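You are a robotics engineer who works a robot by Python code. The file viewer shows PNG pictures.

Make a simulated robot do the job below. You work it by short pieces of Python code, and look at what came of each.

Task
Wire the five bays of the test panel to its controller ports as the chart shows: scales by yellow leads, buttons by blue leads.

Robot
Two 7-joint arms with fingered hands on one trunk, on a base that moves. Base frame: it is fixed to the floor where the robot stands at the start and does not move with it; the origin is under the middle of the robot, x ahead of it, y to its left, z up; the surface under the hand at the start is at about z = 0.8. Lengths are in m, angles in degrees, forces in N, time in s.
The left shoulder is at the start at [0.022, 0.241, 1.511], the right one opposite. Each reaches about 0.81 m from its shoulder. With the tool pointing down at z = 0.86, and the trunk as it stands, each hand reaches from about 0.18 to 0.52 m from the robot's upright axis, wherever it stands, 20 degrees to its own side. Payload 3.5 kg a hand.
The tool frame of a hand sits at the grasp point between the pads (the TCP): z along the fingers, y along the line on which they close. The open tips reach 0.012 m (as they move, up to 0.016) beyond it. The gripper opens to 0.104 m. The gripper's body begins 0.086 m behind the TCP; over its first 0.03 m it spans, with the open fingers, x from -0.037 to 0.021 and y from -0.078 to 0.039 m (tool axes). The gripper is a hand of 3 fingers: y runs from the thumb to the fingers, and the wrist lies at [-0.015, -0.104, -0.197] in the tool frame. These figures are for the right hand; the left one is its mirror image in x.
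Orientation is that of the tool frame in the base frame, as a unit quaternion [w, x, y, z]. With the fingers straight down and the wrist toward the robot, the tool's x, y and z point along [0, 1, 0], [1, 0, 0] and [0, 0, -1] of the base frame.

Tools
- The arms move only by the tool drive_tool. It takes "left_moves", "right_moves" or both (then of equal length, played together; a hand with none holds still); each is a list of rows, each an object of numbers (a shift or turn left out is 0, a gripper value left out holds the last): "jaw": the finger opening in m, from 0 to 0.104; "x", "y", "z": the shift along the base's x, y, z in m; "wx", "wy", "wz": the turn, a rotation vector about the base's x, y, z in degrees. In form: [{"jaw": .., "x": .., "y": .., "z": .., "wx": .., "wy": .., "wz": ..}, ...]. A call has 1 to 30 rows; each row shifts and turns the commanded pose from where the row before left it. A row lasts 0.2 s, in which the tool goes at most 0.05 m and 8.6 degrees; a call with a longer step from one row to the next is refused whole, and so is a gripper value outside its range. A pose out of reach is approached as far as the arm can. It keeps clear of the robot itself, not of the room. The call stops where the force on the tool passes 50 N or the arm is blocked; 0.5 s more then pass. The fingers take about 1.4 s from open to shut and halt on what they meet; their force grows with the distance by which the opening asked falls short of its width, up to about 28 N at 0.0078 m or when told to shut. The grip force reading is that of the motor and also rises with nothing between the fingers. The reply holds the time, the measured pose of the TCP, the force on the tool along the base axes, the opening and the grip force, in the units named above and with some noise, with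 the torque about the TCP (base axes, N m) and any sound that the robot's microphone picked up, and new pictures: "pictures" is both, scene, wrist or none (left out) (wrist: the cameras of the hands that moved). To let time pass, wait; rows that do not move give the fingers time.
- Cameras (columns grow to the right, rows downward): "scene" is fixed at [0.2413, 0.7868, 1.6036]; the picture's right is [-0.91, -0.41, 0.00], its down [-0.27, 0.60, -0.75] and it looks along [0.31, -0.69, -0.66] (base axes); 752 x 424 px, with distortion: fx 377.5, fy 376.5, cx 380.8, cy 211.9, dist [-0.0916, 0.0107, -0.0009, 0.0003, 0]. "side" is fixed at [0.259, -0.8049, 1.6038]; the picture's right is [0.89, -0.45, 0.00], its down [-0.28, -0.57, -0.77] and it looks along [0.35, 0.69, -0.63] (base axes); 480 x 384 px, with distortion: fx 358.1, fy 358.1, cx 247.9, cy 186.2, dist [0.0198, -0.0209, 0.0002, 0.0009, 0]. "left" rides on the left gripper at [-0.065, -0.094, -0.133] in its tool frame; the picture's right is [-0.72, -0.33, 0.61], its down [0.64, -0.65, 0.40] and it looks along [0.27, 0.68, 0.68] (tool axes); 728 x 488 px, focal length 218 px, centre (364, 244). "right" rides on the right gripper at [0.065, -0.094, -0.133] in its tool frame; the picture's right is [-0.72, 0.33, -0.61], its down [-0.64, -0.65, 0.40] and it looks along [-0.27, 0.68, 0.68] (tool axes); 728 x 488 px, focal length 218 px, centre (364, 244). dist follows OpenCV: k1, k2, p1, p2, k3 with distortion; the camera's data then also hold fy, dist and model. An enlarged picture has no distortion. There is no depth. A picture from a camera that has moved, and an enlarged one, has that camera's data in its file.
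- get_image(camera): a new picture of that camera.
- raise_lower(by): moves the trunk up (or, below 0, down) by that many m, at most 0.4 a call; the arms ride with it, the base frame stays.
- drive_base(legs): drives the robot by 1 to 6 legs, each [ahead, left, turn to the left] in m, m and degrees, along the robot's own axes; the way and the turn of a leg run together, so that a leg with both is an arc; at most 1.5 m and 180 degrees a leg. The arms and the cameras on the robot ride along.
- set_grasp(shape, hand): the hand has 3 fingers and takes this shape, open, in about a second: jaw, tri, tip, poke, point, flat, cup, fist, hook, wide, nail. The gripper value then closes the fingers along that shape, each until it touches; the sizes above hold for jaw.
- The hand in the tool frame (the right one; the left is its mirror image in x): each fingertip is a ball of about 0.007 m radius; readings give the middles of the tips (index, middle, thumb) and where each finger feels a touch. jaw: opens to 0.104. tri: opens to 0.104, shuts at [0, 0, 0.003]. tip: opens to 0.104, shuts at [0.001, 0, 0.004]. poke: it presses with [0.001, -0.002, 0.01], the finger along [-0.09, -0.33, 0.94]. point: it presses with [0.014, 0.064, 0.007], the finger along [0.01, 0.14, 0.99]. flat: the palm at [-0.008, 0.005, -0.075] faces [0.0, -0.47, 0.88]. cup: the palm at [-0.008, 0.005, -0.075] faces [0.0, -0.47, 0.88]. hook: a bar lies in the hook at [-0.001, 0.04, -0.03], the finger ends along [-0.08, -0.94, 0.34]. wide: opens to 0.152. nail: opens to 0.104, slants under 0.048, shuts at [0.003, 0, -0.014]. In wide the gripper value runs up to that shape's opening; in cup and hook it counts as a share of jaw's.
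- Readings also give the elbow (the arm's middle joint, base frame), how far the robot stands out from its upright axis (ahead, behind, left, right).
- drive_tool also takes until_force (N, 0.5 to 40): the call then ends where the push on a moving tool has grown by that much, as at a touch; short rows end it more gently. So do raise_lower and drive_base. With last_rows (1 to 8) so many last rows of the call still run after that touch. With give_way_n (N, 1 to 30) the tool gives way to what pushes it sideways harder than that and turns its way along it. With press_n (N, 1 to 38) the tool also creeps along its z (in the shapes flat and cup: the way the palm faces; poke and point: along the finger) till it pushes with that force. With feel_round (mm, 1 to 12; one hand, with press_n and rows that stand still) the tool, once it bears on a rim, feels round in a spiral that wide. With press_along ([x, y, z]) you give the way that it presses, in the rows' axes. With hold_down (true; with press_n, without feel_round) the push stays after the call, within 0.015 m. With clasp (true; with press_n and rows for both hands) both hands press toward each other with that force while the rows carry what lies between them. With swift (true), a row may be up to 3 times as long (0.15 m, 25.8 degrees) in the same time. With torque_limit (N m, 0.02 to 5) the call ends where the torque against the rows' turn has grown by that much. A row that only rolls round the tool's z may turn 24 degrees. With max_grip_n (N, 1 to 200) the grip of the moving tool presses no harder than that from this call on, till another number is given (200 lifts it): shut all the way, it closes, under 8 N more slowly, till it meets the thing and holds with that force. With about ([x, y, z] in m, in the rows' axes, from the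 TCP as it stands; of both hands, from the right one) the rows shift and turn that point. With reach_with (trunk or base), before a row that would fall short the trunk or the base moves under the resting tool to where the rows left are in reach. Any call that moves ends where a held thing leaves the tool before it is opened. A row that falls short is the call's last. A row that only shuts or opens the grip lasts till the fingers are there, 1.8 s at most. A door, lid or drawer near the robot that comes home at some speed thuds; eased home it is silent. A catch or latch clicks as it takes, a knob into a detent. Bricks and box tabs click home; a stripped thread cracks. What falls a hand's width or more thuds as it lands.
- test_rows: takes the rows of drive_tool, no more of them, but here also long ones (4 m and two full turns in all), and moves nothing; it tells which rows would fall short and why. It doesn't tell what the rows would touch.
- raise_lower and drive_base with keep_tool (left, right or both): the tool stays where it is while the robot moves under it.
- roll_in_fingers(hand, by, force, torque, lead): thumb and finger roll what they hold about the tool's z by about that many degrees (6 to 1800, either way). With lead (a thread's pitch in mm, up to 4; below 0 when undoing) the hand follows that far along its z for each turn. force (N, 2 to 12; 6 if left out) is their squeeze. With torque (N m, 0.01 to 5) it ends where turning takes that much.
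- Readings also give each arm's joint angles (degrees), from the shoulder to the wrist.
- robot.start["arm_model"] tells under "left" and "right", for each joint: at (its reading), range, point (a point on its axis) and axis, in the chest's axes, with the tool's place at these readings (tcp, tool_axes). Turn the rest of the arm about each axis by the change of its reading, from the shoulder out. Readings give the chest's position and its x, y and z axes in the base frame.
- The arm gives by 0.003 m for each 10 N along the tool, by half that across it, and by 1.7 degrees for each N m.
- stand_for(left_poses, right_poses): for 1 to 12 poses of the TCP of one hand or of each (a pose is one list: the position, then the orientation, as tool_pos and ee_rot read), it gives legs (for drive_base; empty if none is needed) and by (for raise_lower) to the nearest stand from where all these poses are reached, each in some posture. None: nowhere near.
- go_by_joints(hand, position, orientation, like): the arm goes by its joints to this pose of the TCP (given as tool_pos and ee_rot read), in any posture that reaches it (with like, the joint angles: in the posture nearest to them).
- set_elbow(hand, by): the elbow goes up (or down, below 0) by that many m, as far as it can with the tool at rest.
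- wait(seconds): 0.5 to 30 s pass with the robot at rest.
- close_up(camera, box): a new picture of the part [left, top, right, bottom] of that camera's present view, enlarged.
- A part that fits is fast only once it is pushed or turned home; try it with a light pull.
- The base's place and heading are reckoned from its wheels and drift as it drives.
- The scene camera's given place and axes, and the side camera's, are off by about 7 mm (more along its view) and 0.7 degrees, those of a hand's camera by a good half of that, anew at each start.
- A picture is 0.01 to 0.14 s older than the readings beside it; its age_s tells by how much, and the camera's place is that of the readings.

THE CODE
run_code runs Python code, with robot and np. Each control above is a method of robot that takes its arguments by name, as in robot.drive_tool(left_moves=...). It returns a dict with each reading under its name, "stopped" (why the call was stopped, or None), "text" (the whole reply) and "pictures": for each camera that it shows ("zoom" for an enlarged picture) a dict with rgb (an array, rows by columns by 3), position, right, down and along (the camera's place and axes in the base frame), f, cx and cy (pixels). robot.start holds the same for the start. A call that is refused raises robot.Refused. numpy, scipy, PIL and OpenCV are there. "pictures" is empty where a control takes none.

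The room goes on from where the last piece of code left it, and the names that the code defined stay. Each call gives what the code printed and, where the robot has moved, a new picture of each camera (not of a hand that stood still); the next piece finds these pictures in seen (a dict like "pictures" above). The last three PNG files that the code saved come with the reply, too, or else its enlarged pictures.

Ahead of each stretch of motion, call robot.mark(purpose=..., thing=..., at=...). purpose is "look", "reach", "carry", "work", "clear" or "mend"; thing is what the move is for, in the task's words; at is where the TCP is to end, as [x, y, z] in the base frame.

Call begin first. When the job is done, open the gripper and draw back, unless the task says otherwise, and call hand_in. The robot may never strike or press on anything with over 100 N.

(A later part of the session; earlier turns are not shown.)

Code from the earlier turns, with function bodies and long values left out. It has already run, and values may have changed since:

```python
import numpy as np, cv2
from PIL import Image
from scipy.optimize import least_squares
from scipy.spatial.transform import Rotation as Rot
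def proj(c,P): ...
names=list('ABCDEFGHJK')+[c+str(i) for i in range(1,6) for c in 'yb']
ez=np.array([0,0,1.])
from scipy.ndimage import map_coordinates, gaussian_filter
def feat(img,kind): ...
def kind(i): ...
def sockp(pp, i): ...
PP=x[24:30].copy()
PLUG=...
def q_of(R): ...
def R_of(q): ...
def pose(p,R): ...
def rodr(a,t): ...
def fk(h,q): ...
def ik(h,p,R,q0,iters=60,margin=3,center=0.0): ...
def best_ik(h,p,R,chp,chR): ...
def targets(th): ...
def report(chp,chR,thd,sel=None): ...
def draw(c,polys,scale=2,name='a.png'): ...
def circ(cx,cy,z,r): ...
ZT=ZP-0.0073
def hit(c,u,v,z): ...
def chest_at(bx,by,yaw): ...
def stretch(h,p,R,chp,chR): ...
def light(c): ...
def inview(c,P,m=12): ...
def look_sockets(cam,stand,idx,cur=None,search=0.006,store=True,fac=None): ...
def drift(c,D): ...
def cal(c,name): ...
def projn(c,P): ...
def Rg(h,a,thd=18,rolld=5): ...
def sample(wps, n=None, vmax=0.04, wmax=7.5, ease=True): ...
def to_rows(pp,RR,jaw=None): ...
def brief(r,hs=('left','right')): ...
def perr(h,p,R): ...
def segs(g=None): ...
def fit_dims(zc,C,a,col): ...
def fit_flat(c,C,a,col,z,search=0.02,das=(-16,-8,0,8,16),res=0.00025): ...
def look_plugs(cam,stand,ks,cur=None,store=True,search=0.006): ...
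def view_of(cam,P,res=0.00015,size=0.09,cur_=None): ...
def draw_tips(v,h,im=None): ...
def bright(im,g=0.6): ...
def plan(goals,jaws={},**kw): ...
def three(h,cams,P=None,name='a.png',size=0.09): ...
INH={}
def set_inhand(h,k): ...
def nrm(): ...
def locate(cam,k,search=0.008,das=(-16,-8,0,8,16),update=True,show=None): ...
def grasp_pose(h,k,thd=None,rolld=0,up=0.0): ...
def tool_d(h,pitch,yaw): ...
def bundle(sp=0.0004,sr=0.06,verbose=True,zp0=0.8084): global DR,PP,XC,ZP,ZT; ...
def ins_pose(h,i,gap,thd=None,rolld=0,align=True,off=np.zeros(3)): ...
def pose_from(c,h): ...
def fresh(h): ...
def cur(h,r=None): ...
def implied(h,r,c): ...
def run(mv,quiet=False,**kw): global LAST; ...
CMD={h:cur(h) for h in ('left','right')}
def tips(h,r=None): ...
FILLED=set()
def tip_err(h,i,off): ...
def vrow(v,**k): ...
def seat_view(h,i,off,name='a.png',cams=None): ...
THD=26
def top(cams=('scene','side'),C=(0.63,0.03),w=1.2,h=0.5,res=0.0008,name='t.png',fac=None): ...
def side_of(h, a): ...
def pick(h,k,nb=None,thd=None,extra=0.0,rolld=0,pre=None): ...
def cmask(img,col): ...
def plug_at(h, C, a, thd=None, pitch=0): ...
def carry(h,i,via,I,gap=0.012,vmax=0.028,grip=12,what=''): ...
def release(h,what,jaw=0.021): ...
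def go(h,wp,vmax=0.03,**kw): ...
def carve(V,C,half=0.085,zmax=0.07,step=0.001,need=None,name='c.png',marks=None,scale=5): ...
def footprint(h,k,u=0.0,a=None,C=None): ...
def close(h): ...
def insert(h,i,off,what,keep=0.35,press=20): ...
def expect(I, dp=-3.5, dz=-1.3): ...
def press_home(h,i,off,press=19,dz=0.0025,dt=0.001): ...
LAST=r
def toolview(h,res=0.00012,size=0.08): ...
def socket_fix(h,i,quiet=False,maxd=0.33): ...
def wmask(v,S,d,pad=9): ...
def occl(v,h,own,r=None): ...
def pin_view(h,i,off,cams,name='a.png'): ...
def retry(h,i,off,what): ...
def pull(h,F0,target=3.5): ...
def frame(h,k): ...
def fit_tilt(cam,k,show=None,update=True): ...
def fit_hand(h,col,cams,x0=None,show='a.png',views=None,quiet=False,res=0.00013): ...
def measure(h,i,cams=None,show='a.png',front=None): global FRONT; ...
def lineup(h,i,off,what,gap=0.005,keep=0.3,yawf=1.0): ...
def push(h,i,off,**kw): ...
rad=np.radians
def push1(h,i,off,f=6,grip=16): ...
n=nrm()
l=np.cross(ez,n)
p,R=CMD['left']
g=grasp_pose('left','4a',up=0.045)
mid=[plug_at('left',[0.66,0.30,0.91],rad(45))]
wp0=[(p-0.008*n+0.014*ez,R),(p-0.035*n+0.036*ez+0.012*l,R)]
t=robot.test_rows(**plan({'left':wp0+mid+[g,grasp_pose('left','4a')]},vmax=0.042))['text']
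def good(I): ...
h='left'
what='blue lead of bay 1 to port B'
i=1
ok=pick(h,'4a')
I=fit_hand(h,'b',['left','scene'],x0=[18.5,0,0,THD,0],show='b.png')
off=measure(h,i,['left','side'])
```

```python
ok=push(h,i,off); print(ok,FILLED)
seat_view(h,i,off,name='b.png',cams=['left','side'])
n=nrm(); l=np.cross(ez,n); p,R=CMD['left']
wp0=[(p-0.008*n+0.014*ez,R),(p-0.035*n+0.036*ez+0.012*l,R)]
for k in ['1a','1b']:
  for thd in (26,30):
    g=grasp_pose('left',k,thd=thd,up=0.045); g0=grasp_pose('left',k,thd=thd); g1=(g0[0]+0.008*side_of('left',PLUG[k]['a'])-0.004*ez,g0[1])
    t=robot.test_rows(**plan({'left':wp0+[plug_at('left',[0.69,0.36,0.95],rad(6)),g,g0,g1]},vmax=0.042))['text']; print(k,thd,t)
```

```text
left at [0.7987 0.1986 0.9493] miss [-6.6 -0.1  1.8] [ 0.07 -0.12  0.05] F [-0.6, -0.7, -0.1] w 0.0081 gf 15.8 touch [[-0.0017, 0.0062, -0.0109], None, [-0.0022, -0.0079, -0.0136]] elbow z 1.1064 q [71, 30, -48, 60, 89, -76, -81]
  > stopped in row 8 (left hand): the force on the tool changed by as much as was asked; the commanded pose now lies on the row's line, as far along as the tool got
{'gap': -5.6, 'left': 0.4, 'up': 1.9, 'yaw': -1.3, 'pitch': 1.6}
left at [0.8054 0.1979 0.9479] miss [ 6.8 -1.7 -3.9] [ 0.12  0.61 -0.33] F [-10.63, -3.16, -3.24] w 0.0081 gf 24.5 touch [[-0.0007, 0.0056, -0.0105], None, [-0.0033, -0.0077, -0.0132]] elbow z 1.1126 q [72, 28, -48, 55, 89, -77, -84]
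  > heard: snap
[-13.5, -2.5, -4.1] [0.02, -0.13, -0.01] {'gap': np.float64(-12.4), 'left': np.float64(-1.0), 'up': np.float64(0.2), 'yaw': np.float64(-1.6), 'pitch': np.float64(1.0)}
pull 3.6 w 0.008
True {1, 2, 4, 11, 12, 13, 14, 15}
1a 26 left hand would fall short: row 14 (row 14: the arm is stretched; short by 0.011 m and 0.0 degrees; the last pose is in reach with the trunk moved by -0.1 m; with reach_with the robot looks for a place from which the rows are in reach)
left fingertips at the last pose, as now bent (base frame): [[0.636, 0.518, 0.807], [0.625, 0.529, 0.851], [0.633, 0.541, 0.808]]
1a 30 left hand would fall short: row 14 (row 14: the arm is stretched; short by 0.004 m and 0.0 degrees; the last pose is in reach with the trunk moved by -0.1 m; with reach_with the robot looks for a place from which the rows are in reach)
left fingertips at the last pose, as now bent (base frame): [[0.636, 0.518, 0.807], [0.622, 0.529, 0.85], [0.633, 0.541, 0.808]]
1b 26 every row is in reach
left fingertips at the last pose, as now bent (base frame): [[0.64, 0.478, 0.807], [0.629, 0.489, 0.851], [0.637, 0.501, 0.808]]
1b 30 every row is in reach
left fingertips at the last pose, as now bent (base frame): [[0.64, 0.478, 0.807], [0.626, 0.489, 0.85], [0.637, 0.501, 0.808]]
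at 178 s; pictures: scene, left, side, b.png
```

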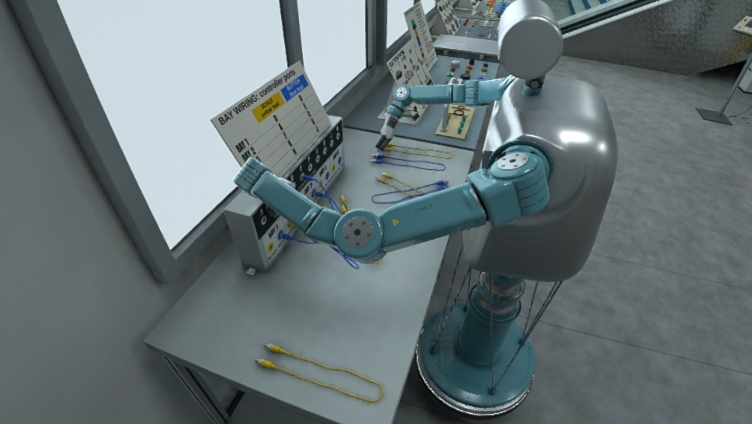

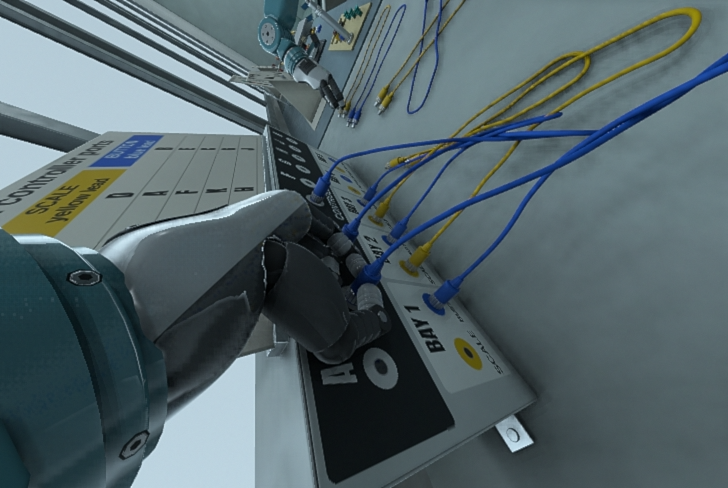

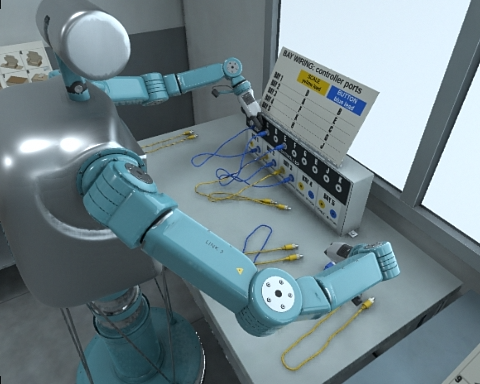

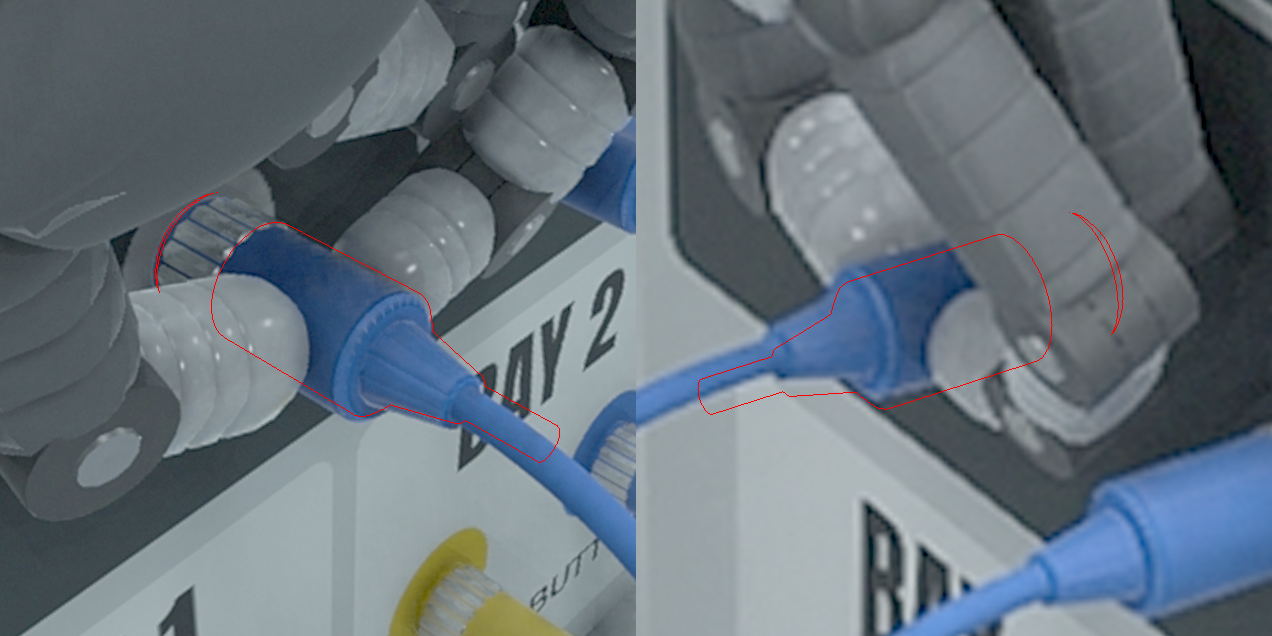

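```python
ims=[]
c=robot.get_image(camera='scene')['pictures']['scene']; cc=cal(c,'scene')
z=cal(robot.close_up(camera='scene',box=[380,150,640,400])['pictures']['zoom'],'scene')
im=bright(z['rgb']).copy()
def line(im,cam,P,col):
    uv=proj(cam,np.array(P)); cv2.polylines(im,[np.round(uv).astype(np.int32)],False,col,1)
for x,col in ((0.35,(255,0,0)),(0.38,(0,255,0))):
    line(im,z,[[x,y,ZT] for y in np.linspace(-0.4,0.5,10)],col)
Image.fromarray(im).save('a.png')
c2=robot.get_image(camera='side')['pictures']['side']
z2=cal(robot.close_up(camera='side',box=[0,130,260,380])['pictures']['zoom'],'side'); im=bright(z2['rgb']).copy()
for x,col in ((0.35,(255,0,0)),(0.38,(0,255,0))):
    line(im,z2,[[x,y,ZT] for y in np.linspace(-0.5,0.5,10)],col)
Image.fromarray(im).save('b.png')
Image.fromarray(bright(robot.get_image(camera='right')['pictures']['right']['rgb'])).save('c.png')
```

```text
at 178 s; pictures: a.png, b.png, c.png
```

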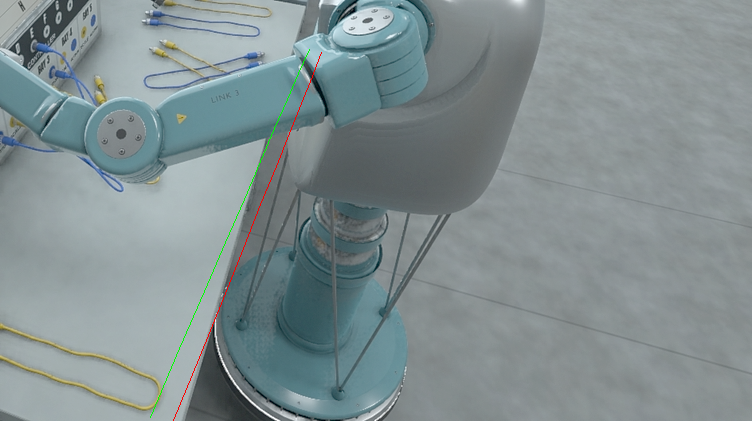

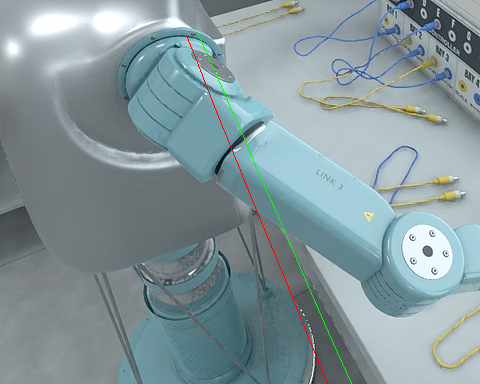

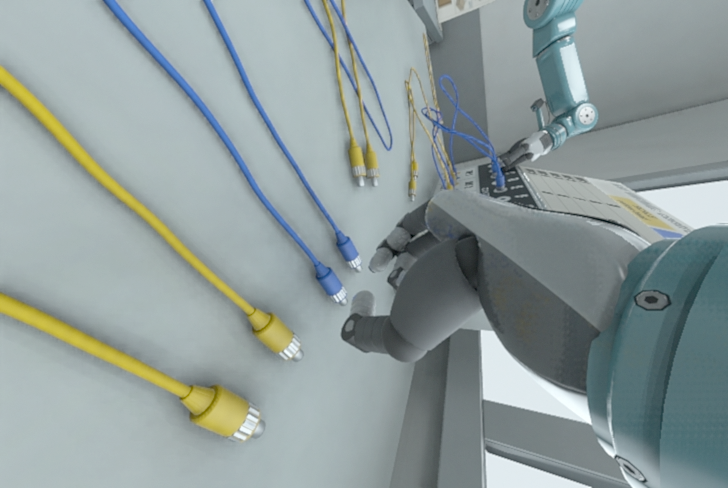

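```python
chp=np.array(LAST['chest position']); chR=np.array(LAST['chest axes']).T
def chest(dz):
    k=dz/-0.3; Rb=Rot.from_rotvec(np.radians(7.2*k)*chR[:,1]).as_matrix()
    return chp+np.array([0.025*k,0.002*k,dz]),Rb@chR
INH.setdefault('right',INH.get('right'))
def gp(h,k,thd=26,u=0.008):
    g0=grasp_pose(h,k,thd=thd); return (g0[0]+u*side_of(h,PLUG[k]['a'])-0.004*ez,g0[1])
poses=[('1a','left',gp('left','1a')),('1a/30','left',gp('left','1a',30)),('1b','left',gp('left','1b',u=0)),('9b','right',gp('right','9b')),('10b','right',gp('right','10b')),('10b/30','right',gp('right','10b',30)),('7b','right',gp('right','7b')),('8a','right',gp('right','8a')),('8b','right',gp('right','8b')),('6a','right',gp('right','6a')),('5b','left',gp('left','5b')),('5bR','right',gp('right','5b'))]
for hh,ii in (('left',0),('left',10),('left',3),('right',5),('right',6),('right',9),('right',19),('right',16)):
    poses.append((names[ii],hh,plug_at(hh,sockp(PP,ii)-0.018*nrm(),PP[3],thd=20 if hh=='left' else 23)))
for nm,hh,(p_,R_) in poses:
    out=[]
    for dz in (0,-0.05,-0.08):
        cp,cR=chest(dz); q,e=best_ik(hh,p_,R_,cp,cR); out.append('%.3f e%.1f %s'%(stretch(hh,p_,R_,cp,cR),e*1000,np.round(q).astype(int).tolist()))
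    print(nm,hh,' | '.join(out))
```

```text
1a left 0.592 e10.7 [63, 45, -36, 5, 103, -85, -155] | 0.571 e0.1 [54, 58, -41, 34, 115, -81, -138] | 0.561 e0.0 [53, 63, -39, 43, 116, -81, -133]
1a/30 left 0.586 e2.8 [56, 47, -24, 11, 98, -83, -155] | 0.565 e0.1 [49, 61, -39, 39, 120, -77, -140] | 0.555 e0.0 [48, 65, -38, 47, 120, -77, -135]
1b left 0.560 e0.0 [45, 57, -44, 43, 120, -70, -136] | 0.539 e0.0 [45, 64, -42, 56, 120, -69, -127] | 0.528 e0.0 [45, 68, -40, 61, 120, -70, -123]
9b right 0.542 e0.0 [53, 50, -57, 55, 117, -63, -127] | 0.519 e0.0 [55, 56, -55, 65, 115, -64, -118] | 0.507 e0.0 [56, 59, -52, 70, 113, -66, -114]
10b right 0.587 e3.3 [61, 39, -27, 13, -89, 84, 30] | 0.566 e0.0 [59, 53, -48, 39, 114, -79, -136] | 0.555 e0.0 [59, 57, -46, 47, 114, -80, -130]
10b/30 right 0.582 e0.1 [75, 43, -139, 19, 18, 74, 16] | 0.560 e0.0 [56, 55, -47, 43, 118, -76, -138] | 0.549 e0.1 [56, 59, -46, 50, 118, -76, -133]
7b right 0.391 e0.0 [38, 63, -63, 107, 56, -28, -36] | 0.361 e0.0 [38, 66, -54, 115, 58, -36, -35] | 0.344 e0.0 [38, 68, -50, 119, 61, -40, -34]
8a right 0.319 e0.1 [-13, -3, -27, 125, -59, -111, 46] | 0.282 e0.0 [-13, -11, -26, 134, -69, -111, 33] | 0.262 e0.1 [-11, -15, -27, 138, -75, -112, 26]
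8b right 0.317 e0.0 [-10, 0, -20, 126, -54, -112, 45] | 0.279 e0.0 [-10, -10, -17, 134, -65, -110, 30] | 0.259 e0.0 [-7, -13, -18, 139, -70, -112, 23]
6a right 0.462 e0.0 [43, 17, -56, 87, 11, -59, 2] | 0.436 e0.0 [46, 18, -54, 95, 14, -68, 1] | 0.422 e0.0 [49, 19, -53, 99, 16, -73, 1]
5b left 0.547 e0.1 [70, 10, -87, 52, 113, -47, -108] | 0.524 e0.1 [74, 15, -83, 63, 105, -50, -97] | 0.513 e0.0 [76, 16, -80, 68, 102, -53, -91]
5bR right 0.456 e0.0 [45, 18, -61, 89, 18, -54, -6] | 0.429 e0.0 [48, 19, -59, 97, 21, -63, -6] | 0.415 e0.0 [51, 20, -57, 101, 23, -68, -6]
A left 0.529 e0.0 [73, 38, -54, 61, 96, -71, -86] | 0.521 e0.0 [77, 39, -51, 64, 95, -77, -80] | 0.519 e0.0 [80, 39, -49, 66, 94, -80, -78]
y1 left 0.551 e0.0 [67, 34, -60, 49, 102, -62, -98] | 0.534 e0.0 [70, 38, -57, 59, 98, -66, -90] | 0.526 e0.0 [72, 39, -55, 62, 97, -69, -86]
D left 0.516 e0.0 [74, 24, -60, 67, 85, -64, -66] | 0.508 e0.0 [78, 25, -56, 70, 84, -70, -62] | 0.505 e0.0 [81, 24, -53, 71, 83, -74, -60]
F right 0.522 e0.0 [75, 13, -63, 64, 76, -58, -57] | 0.514 e0.0 [79, 13, -59, 68, 74, -65, -53] | 0.511 e0.0 [82, 13, -57, 69, 74, -68, -51]
G right 0.511 e0.1 [74, 20, -62, 69, 79, -59, -60] | 0.503 e0.0 [78, 20, -58, 72, 78, -66, -56] | 0.500 e0.0 [81, 20, -56, 73, 78, -70, -54]
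K right 0.509 e0.1 [71, 38, -57, 70, 93, -64, -78] | 0.501 e0.0 [76, 38, -53, 73, 91, -70, -73] | 0.498 e0.0 [78, 38, -51, 74, 91, -74, -71]
b5 right 0.533 e0.0 [67, 34, -65, 59, 99, -53, -90] | 0.515 e0.0 [69, 37, -61, 67, 95, -58, -82] | 0.506 e0.1 [71, 38, -58, 71, 93, -62, -78]
y4 right 0.534 e0.0 [70, 18, -72, 58, 86, -46, -70] | 0.517 e0.1 [72, 20, -66, 67, 80, -53, -63] | 0.508 e0.1 [74, 21, -63, 70, 79, -57, -60]
at 178 s; pictures: none, as the robot has not moved
```

```python
release('left',what,0.022)
robot.mark(purpose='reach',thing='plug of a yellow lead for bay 1 SCALE',at=grasp_pose('left','1a')[0].tolist())
g=grasp_pose('left','1a',up=0.095)
r=go('left',wp0+[plug_at('left',[0.70,0.36,0.97],rad(6)),g],vmax=0.042)
if r:
    r=robot.raise_lower(by=-0.05,keep_tool='right'); print(r['text']); LAST=r
    for hh in ('left','right'): fresh(hh); CMD[hh]=cur(hh)
    print(CMD)
    FRONT=-0.001; ims=[]
    for k in ['1a','1b']:
        f,im=locate('left',k,search=0.005,das=(-6,0,6)); ims.append(cv2.resize(im,(500,500)))
    Image.fromarray(np.hstack(ims)).save('a.png')
```

```text
left at [0.6421 0.5217 0.8934] miss [-4.6  1.3  1.9] [-0.23 -0.07 -0.08] F [-0.1, 0.0, 0.0] w 0.023 gf 0.1 touch None elbow z 1.1058 q [47, 62, -29, 47, 109, -83, -127]
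clock: 183.9
left_tool_pos: [0.6434, 0.52, 0.845]
left_ee_rot: [-0.01, 0.973, 0.052, 0.225]
left_force: [-0.1, -0.6, 0.8]
left_ft_torque: [-0.03, 0.01, -0.02]
left_grip_width: 0.023
left_gripper_force: 0.0
left_shape: nail
left_fingertips: [[-0.002, 0.0185, -0.0144], [0.0087, -0.0044, -0.0464], [-0.0018, -0.0187, -0.0149]]
left_joint angles: [39.2, 55.5, -0.6, 53.4, 90.9, -92.6, -123.7]
left_elbow: [0.3408, 0.4443, 1.0208]
right_tool_pos: [0.7685, -0.38, 0.839]
right_ee_rot: [0.227, -0.113, 0.967, 0.027]
right_force: [0.0, 0.6, -0.1]
right_ft_torque: [-0.02, 0.01, -0.02]
right_grip_width: 0.0216
right_gripper_force: 0.2
right_shape: nail
right_fingertips: [[0.0038, 0.0185, -0.0145], [-0.0093, -0.0038, -0.0482], [0.0023, -0.019, -0.0156]]
right_joint angles: [53.1, 61.3, -46.6, 77.1, 111.2, -66.2, -109.4]
right_elbow: [0.4433, -0.5368, 1.0495]
trunk travel left (down, up): [-0.254, 0.501]
robot x, y, heading: [0.1948, -0.0613, 5.0]
stands out: [0.555, 0.24, 0.704, 0.565]
chest position: [0.2566, -0.0551, 1.1581]
chest axes: [[0.982, 0.086, -0.1684], [-0.0872, 0.9962, 0.0], [0.1678, 0.0147, 0.9857]]
{'left': (array([0.64482359, 0.52087014, 0.84386076]), array([[ 0.89336283,  0.10788901,  0.43619126],
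       [ 0.09779935, -0.99416108,  0.0455964 ],
       [ 0.43856373,  0.00192509, -0.89869803]])), 'right': (array([ 0.76966617, -0.37974025,  0.83656352]), array([[-0.87157569, -0.22969716,  0.43312243],
       [-0.20516767,  0.97326146,  0.10328775],
       [-0.44526627,  0.00116037, -0.89539745]]))}
1a left C [0.6432 0.521  0.8084] moved [0.8 0.6] a 6.6 err 0.06
1b left C [0.6478 0.4809 0.8084] moved [1.  0.4] a 6.3 err 0.08
at 184 s; pictures: scene, left, side, a.png
```

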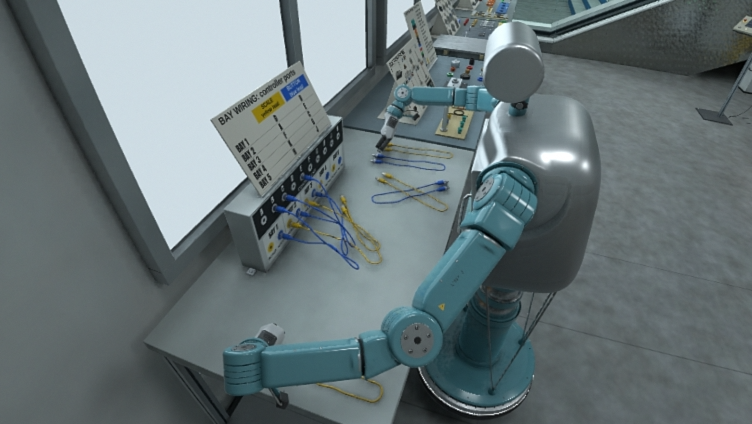

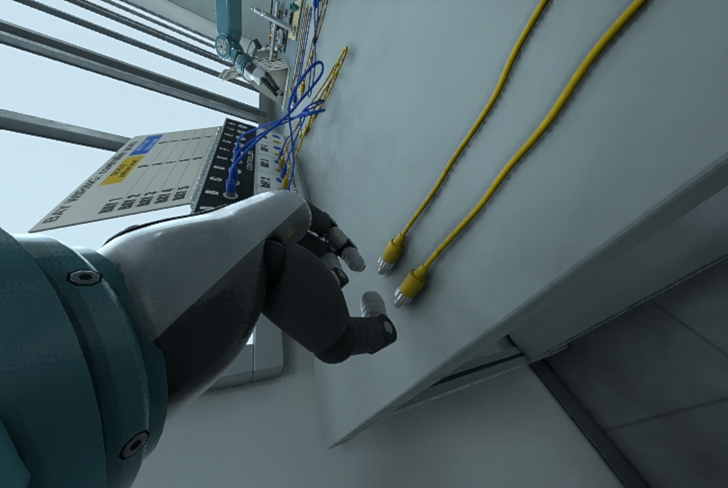

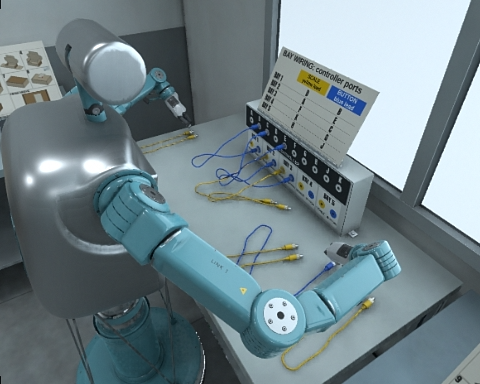

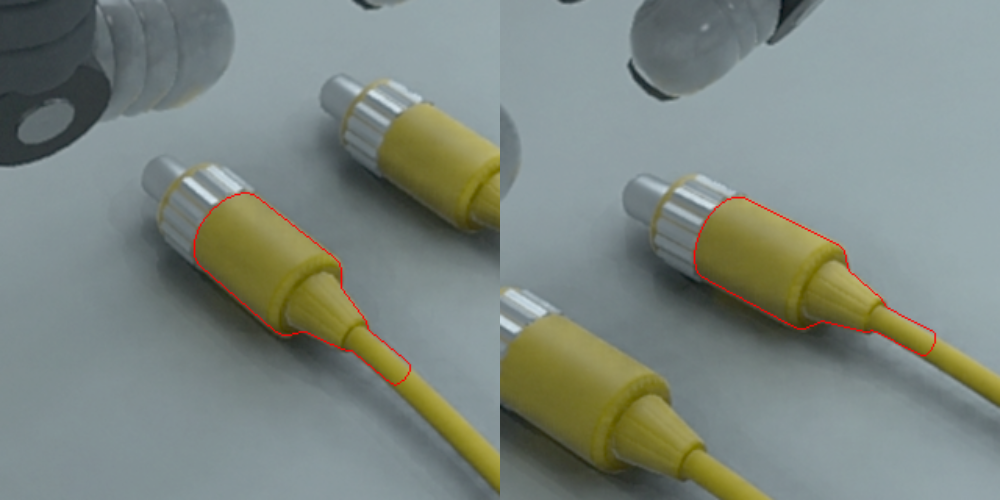

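```python
h='left'; what='yellow lead to bay 1 SCALE'; i=10
g0=gp('left','1a'); print(robot.test_rows(**plan({h:[g0]}))['text'])
ok=pick(h,'1a','1b'); print(ok)
I=fit_hand(h,'y',['left'],x0=[18.5,0,0,THD,0],show='b.png')
```

```text
every row is in reach
left fingertips at the last pose, as now bent (base frame): [[0.64, 0.51, 0.805], [0.633, 0.531, 0.839], [0.636, 0.547, 0.806]]
twin at 40.3 shift 7.7
left at [0.6456 0.5287 0.8005] miss [-1. -0.  2.] [-0.38 -0.19 -0.32] F [-0.1, 1.8, 4.0] w 0.0225 gf 0.0 touch [[-0.0033, 0.0387, -0.0153], None, None] elbow z 1.0162 q [44, 52, -3, 40, 87, -90, -133]
left at [0.6474 0.5286 0.7983] miss [ 1.9 -0.1 -2.2] [ 0.36  0.08 -0.07] F [0.06, 0.46, 2.32] w 0.0103 gf 6.0 touch [[-0.0011, 0.0061, -0.0095], None, [-0.0001, -0.008, -0.0089]] elbow z 1.0158 q [44, 52, -3, 40, 87, -90, -133]
tips over table [8.3 9.5]
False
in hand left ['left'] [18.1, 0.5, -2.9, 26.1, -1.5] err [0.198] tip [22.6 -1.6  1.1]
at 188 s; pictures: scene, left, side, b.png
```

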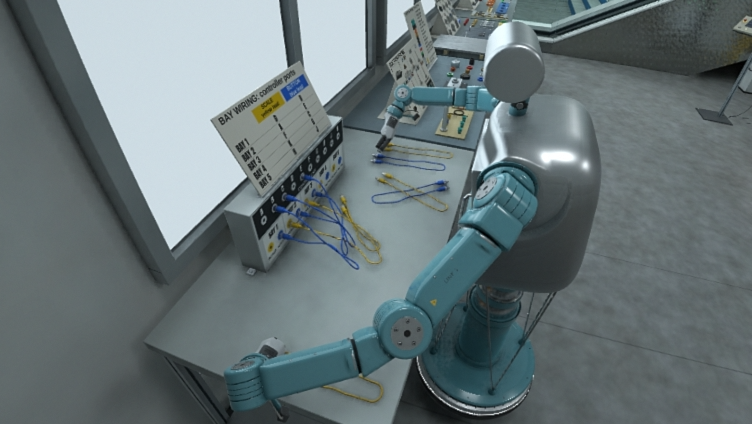

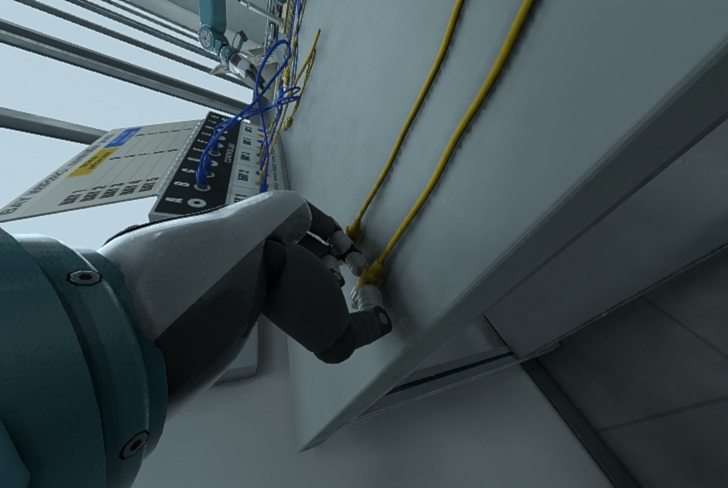

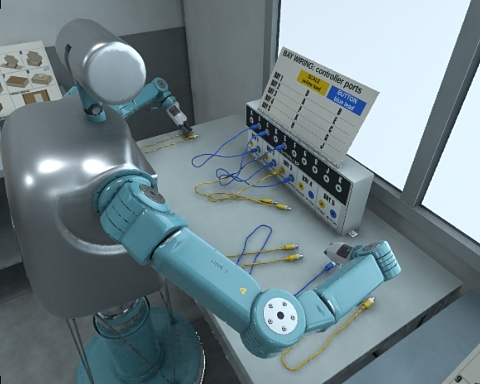

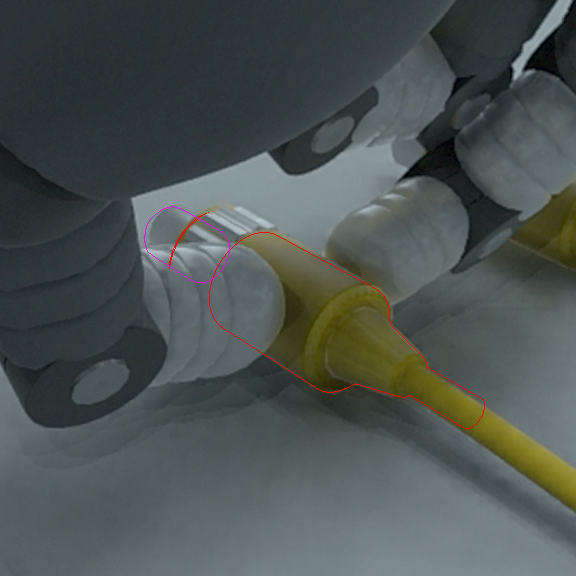

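```python
t=side_of(h,PLUG['1a']['a'])
robot.mark(purpose='mend',thing='plug of a yellow lead for bay 1 SCALE',at=(cur(h)[0]+0.005*t-0.003*ez).tolist())
run({h+'_moves':[vrow(0.005*t),dict(jaw=0.019),vrow(-0.0015*ez)]})
ok=close(h); print(ok)
I=fit_hand(h,'y',['left','side'],x0=[18.5,0,0,THD,0],show='b.png')
```

```text
left at [0.6457 0.5317 0.796 ] miss [-1.2 -1.8 -0.8] [-0.05  0.09 -0.08] F [-0.5, 0.4, 0.3] w 0.0192 gf 0.1 touch [None, None, [-0.0082, -0.0133, -0.0079]] elbow z 1.0194 q [45, 51, -4, 37, 86, -90, -135]
left at [0.6456 0.5319 0.7956] miss [-0.1  0.1 -0.4] [-0.05 -0.02  0.01] F [0.2, -0.45, 2.88] w 0.0137 gf 6.2 touch [[-0.0054, 0.0075, -0.0091], None, [-0.005, -0.0091, -0.0103]] elbow z 1.0221 q [46, 51, -4, 37, 86, -90, -135]
tips over table [6.3 7.5]
True
in hand left ['left', 'side'] [18.0, 0.5, 0.6, 27.2, -2.5, 0.4, -0.1] err [0.181, 0.066] tip [23.9 -1.6 -1.6]
at 191 s; pictures: scene, left, side, b.png
```

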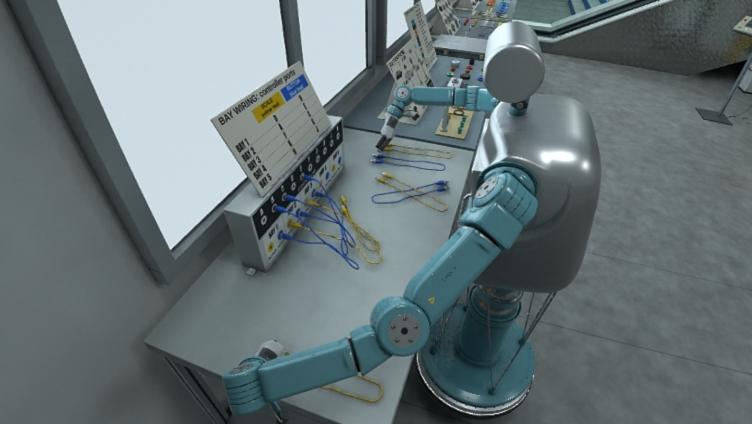

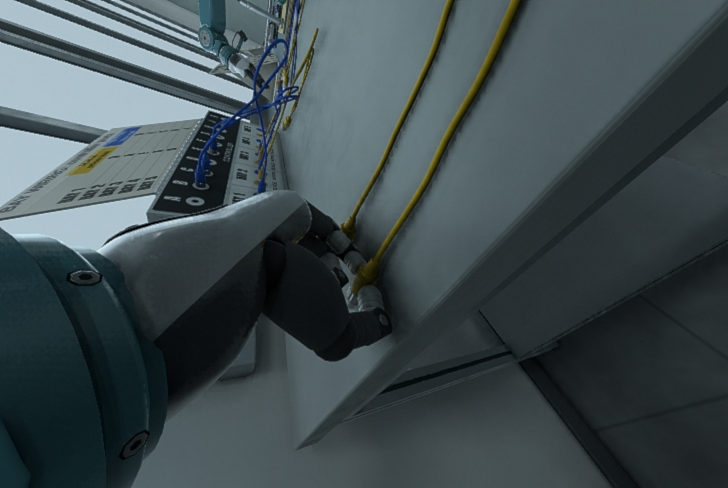

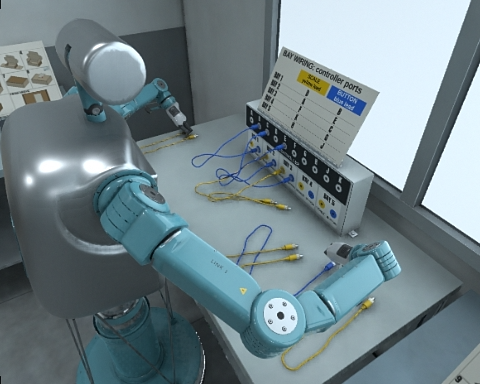

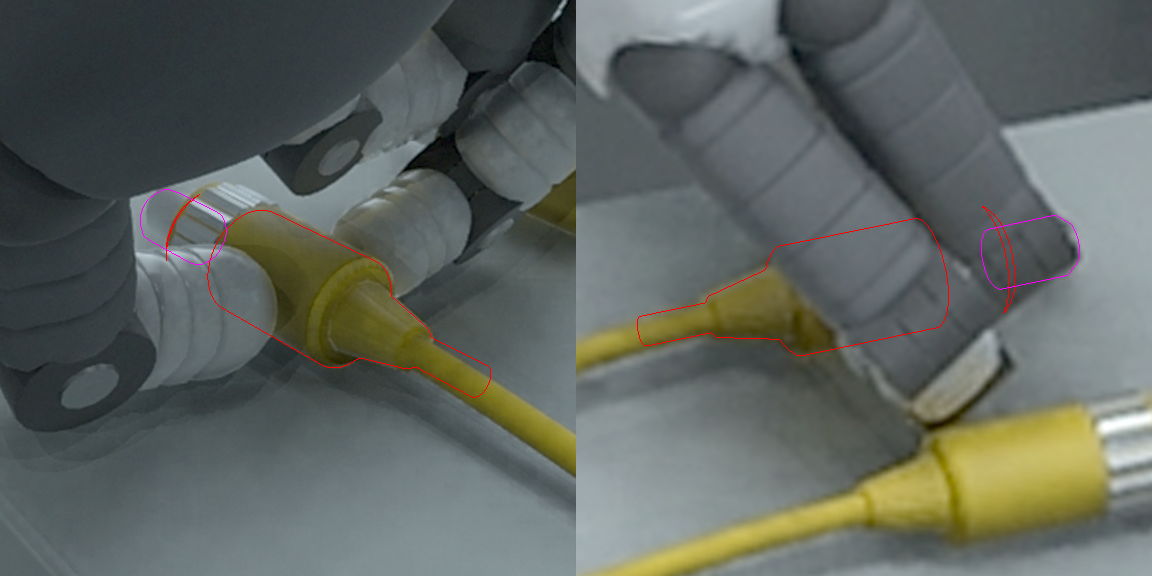

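```python
def carry(h,i,via,I,gap=0.012,vmax=0.028,grip=14,what='',soft=False,thd=None,rolld=0):
    INH[h]=I; g=ins_pose(h,i,gap,thd,rolld); p0,R0=CMD[h]
    robot.mark(purpose='carry',thing=what,at=g[0].tolist())
    wp=list(via)+[(g[0]-0.022*nrm()+0.002*ez,g[1]),g]
    rows=([dict(z=0.001),dict(z=0.001),dict(z=0.003)] if soft else [dict(z=0.005)])+to_rows(*sample([(p0+0.005*ez,R0)]+wp,vmax=vmax))
    t=robot.test_rows(**{h+'_moves':rows})['text']
    if 'every row is in reach' not in t: print(t); return None
    return run({h+'_moves':rows},max_grip_n=grip)
via=[plug_at(h,[0.648,0.520,0.86],rad(2)),plug_at(h,[0.675,0.40,0.895],rad(-8)),plug_at(h,[0.725,0.275,0.875],rad(0))]
r=carry(h,i,via,expect(I,dp=-5),what=what,grip=14,soft=True)
if r: off=measure(h,i,['left','side'])
```

```text
left at [0.7768 0.2484 0.8469] miss [-0.1  0.2 -2.1] [-0.1   0.23  0.21] F [0.7, -0.9, 1.0] w 0.0106 gf 6.0 touch [[-0.0033, 0.0071, -0.0139], None, [-0.0021, -0.0077, -0.0151]] elbow z 0.9731 q [51, 29, -18, 72, 71, -83, -89]
in hand left ['left', 'side'] [18.0, 0.5, 0.8, 22.8, -1.5, 0.2, 0.5] err [0.071, 0.052] tip [24.8 -1.5 -3.8]
rings [('D', 24)] -> socket offset [ 0.82 -0.06  0.63] median 0.08
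{'gap': 13.5, 'left': 0.4, 'up': -1.7, 'yaw': -0.7, 'pitch': -0.9}
at 195 s; pictures: scene, left, side, a.png
```

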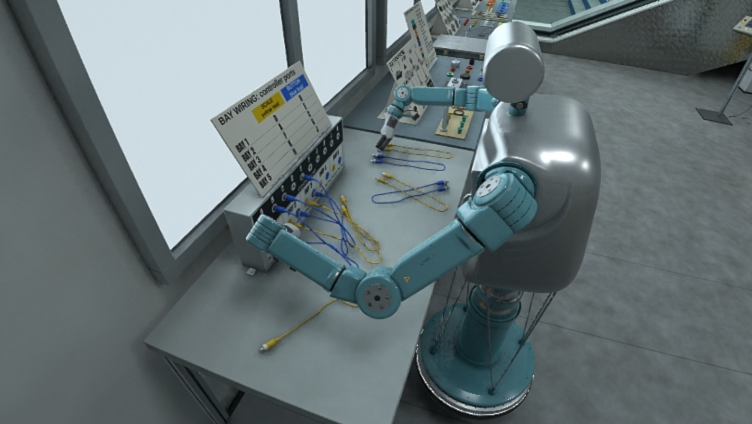

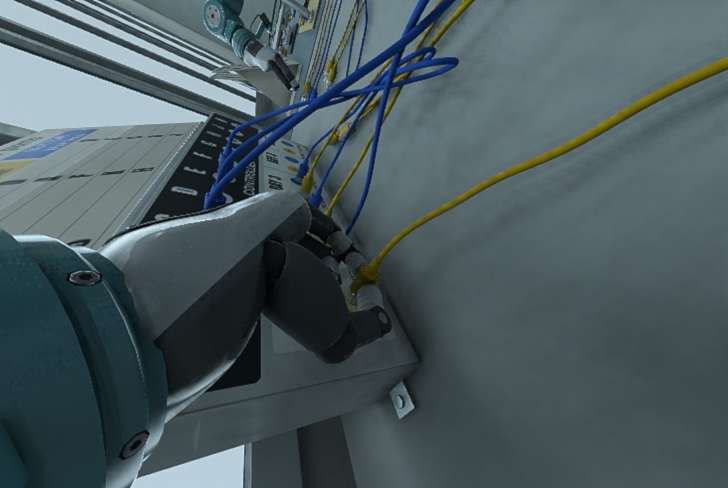

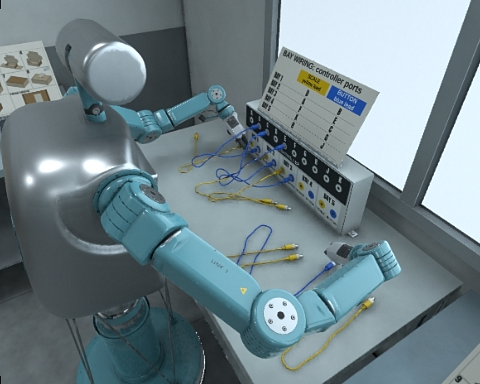

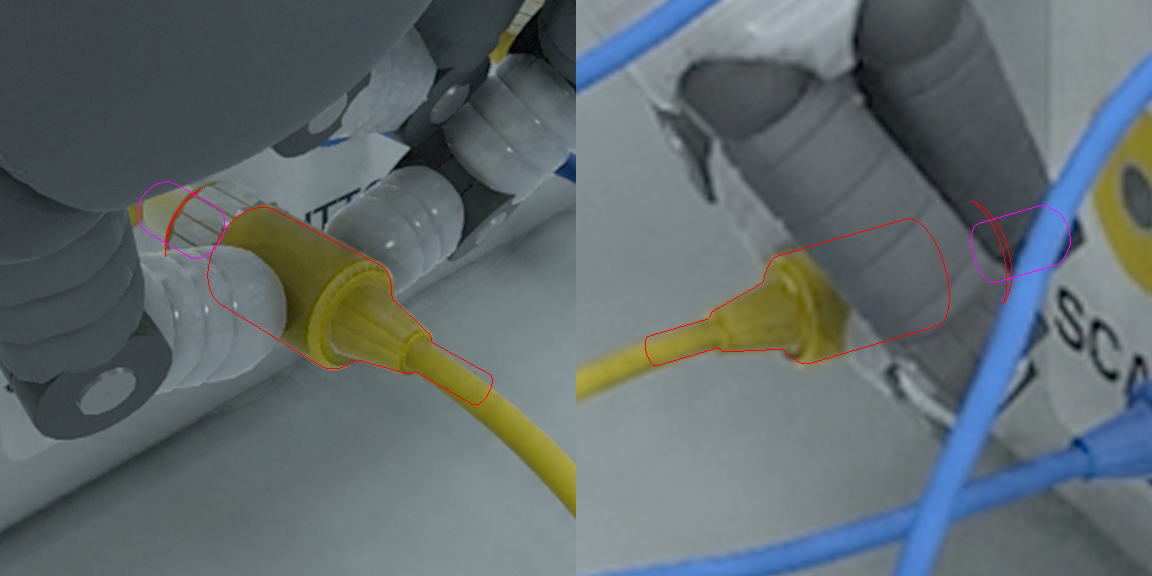

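```python
def ring_shift(cam,k,rng=0.003,ret=False):
    # shift (right, down; m) of the ring k in this camera against the model
    P=sockp(PP,k); v,zc=view_of(cam,P,res=0.0001,size=0.05); F=gaussian_filter(feat(v['rgb'],kind(k)),2.0)
    e=np.array([np.sin(PP[3]),-np.cos(PP[3]),0]); ang=np.linspace(0,2*np.pi,72,endpoint=False); R_=0.0125 if k<10 else 0.0140
    U=np.outer(np.cos(ang),e)+np.outer(np.sin(ang),ez); uv=proj(v,P+R_*U); T=np.roll(uv,-1,0)-np.roll(uv,1,0); N=np.c_[T[:,1],-T[:,0]]; N/=np.linalg.norm(N,axis=1)[:,None]
    N*=np.sign(((uv-uv.mean(0))*N).sum(1))[:,None]; s=np.zeros(2)
    for rg in (rng,0.0012,0.0008):
        ts=np.arange(-rg*1e4,rg*1e4+1); ob=[]
        for j in range(72):
            L=uv[j]+s+np.outer(ts,N[j])-0.5; pr=map_coordinates(F,[L[:,1],L[:,0]],order=1,mode='nearest'); g=np.maximum(-np.gradient(pr),0); m=g.argmax()
            if m<2 or m>len(ts)-3: continue
            g3=np.where(abs(np.arange(len(ts))-m)<7,g**3,0); ob.append((j,(g3*ts).sum()/g3.sum()+s@N[j],g[m]))
        thr=0.55*np.percentile([o[2] for o in ob],80); ob=[o for o in ob if o[2]>thr]; js=[o[0] for o in ob]; d=np.array([o[1] for o in ob])
        s=least_squares(lambda x:np.r_[(N[js]@x-d)/1.5,x/30],s,loss='cauchy',f_scale=1.0).x
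    im=bright(v['rgb']).copy(); cv2.polylines(im,[np.round(uv+s-0.5).astype(np.int32)],True,(255,0,0),1)
    for j,dd in zip(js,d): cv2.circle(im,tuple(np.round(uv[j]+dd*N[j]-0.5).astype(int).tolist()),2,(0,255,0),-1)
    return s*1e-4,im,len(js)
lineup(h,i,off,what,gap=0.006); print(LAST['left_grip_width'],LAST['left_gripper_force'],LAST['left_force'])
off=measure(h,i,['left','side','right'],front=0.0065)
ims=[]
for cam,k in (('side',10),('side',0),('right',10),('right',0)):
    s,im,nn=ring_shift(cam,k); print(cam,names[k],np.round(s*1000,2),nn); ims.append(im)
Image.fromarray(np.hstack(ims)).save('b.png')
```

```text
0.0097 6.7 [0.8, 0.3, 0.6]
in hand left ['left', 'side', 'right'] [17.8, 0.1, 0.1, 23.7, -0.3, -0.4, 0.4, 0.7, -0.2] err [0.067, 0.058, 0.181] tip [24.2 -1.2 -2.8]
rings [('D', 25)] -> socket offset [0.51 0.76 0.42] median 0.11
{'gap': 4.4, 'left': -0.2, 'up': -0.9, 'yaw': -1.3, 'pitch': -0.3}
side y1 [0.17 0.13] 45
side A [-0.12 -0.22] 70
right y1 [ 1.06 -0.1 ] 31
right A [ 0.95 -0.45] 26
at 195 s; pictures: scene, left, side, a.png, b.png
```

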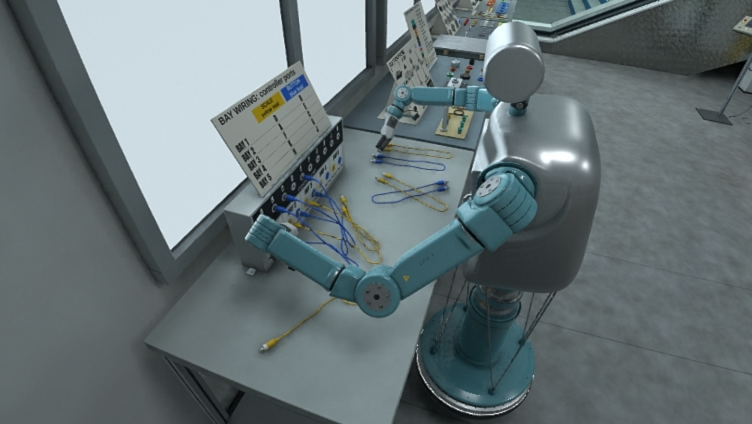

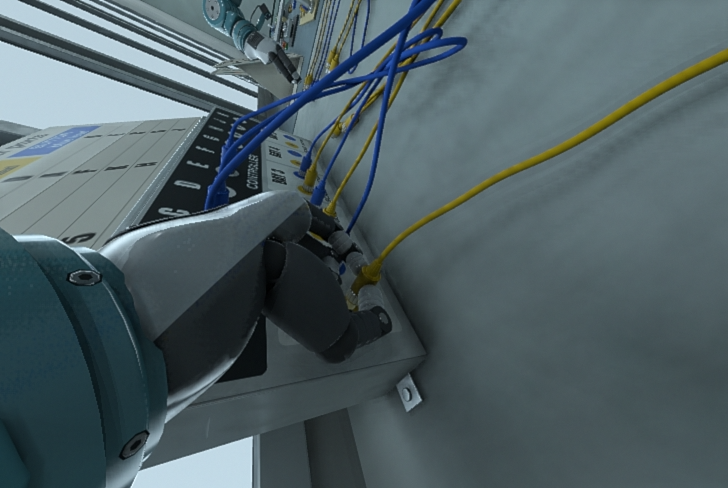

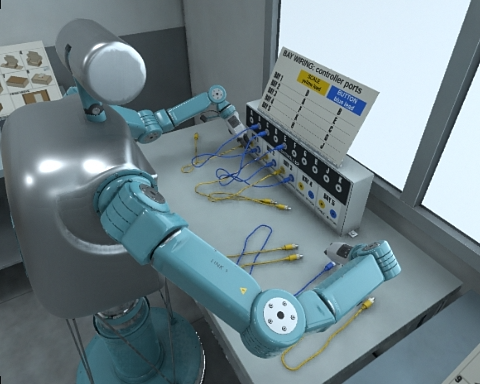

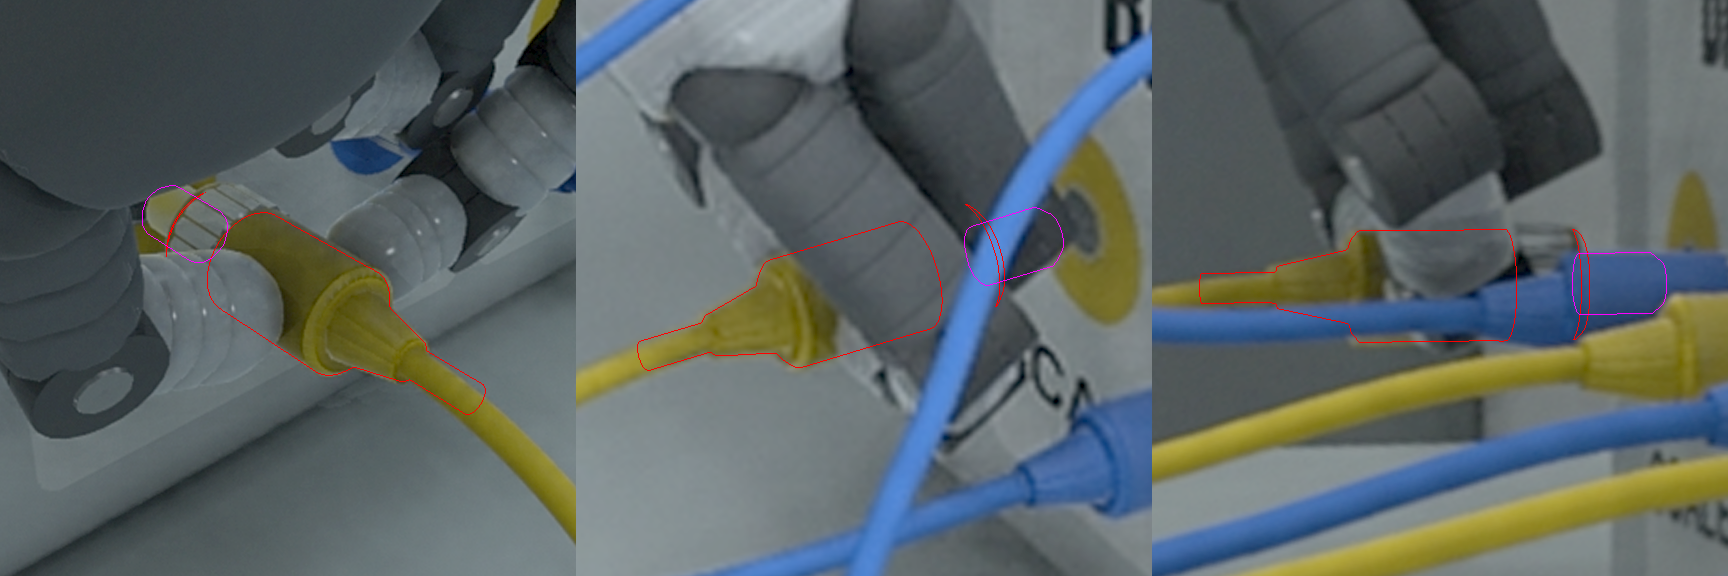

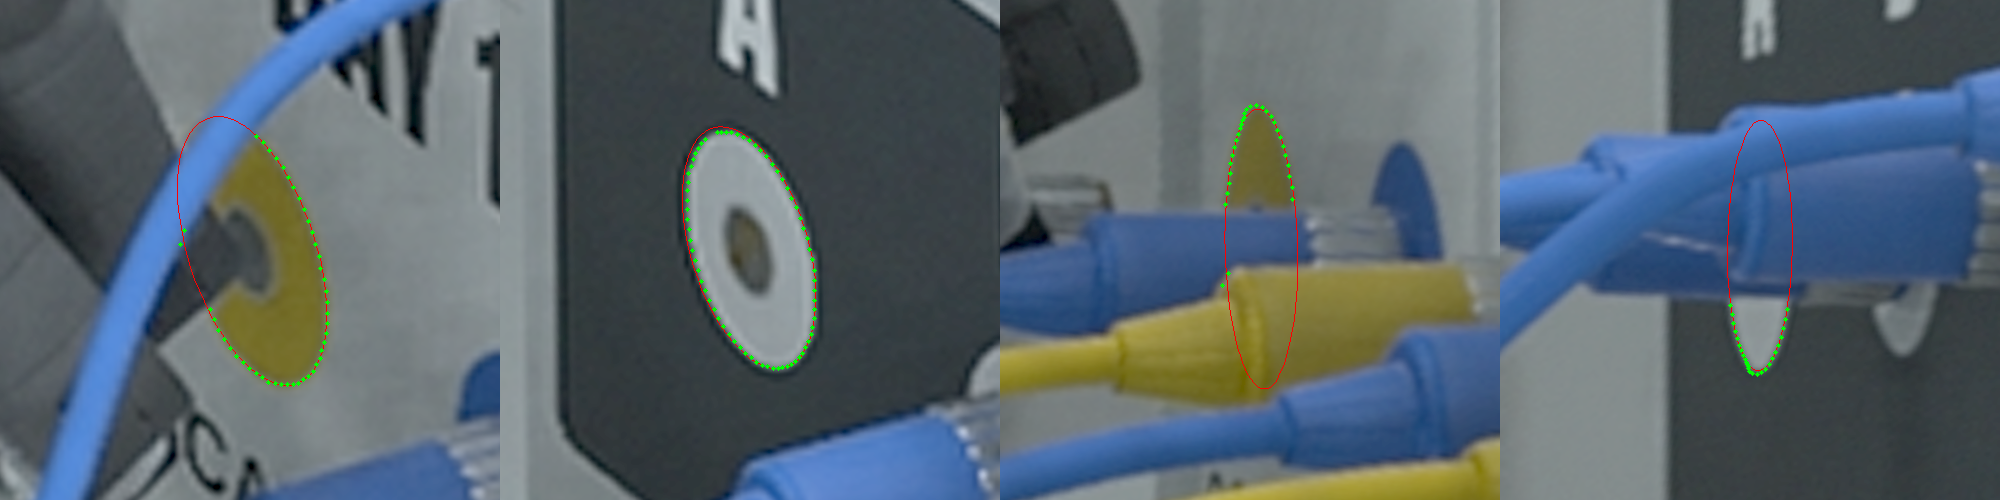

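```python
off=np.array([0.4,0.35,0.3])*0.001
if push1(h,i,off):
    ok=press_home(h,i,off); print(ok,FILLED)
seat_view(h,i,off,name='b.png',cams=['left','side','right'])
top(C=(0.62,0.3),w=0.6,res=0.0006)
```

```text
left at [0.7968 0.2501 0.8507] miss [-5.5 -0.6  1.8] [0.04 0.15 0.16] F [-1.7, 1.1, -0.9] w 0.0084 gf 16.4 touch [[-0.0039, 0.006, -0.0115], None, [-0.003, -0.0087, -0.014]] elbow z 0.9852 q [54, 28, -19, 67, 70, -82, -91]
  > stopped in row 9 (left hand): the force on the tool changed by as much as was asked; the commanded pose now lies on the row's line, as far along as the tool got
{'gap': -6.5, 'left': -0.1, 'up': 1.8, 'yaw': -1.1, 'pitch': -0.5}
left at [0.8032 0.2492 0.8486] miss [ 6.5 -1.9 -4.5] [ 0.03  0.39 -0.47] F [-14.5, -3.93, -5.06] w 0.0085 gf 23.9 touch [[-0.0012, 0.0056, -0.011], None, [-0.0045, -0.008, -0.0134]] elbow z 0.9886 q [56, 27, -20, 64, 70, -82, -92]
[-14.0, -3.9, -4.2] [0.02, -0.13, -0.04] {'gap': np.float64(-12.9), 'left': np.float64(-1.7), 'up': np.float64(-0.4), 'yaw': np.float64(-1.6), 'pitch': np.float64(-0.9)}
NO SNAP
False {1, 2, 4, 11, 12, 13, 14, 15}
at 200 s; pictures: scene, left, side, b.png, t.png
```

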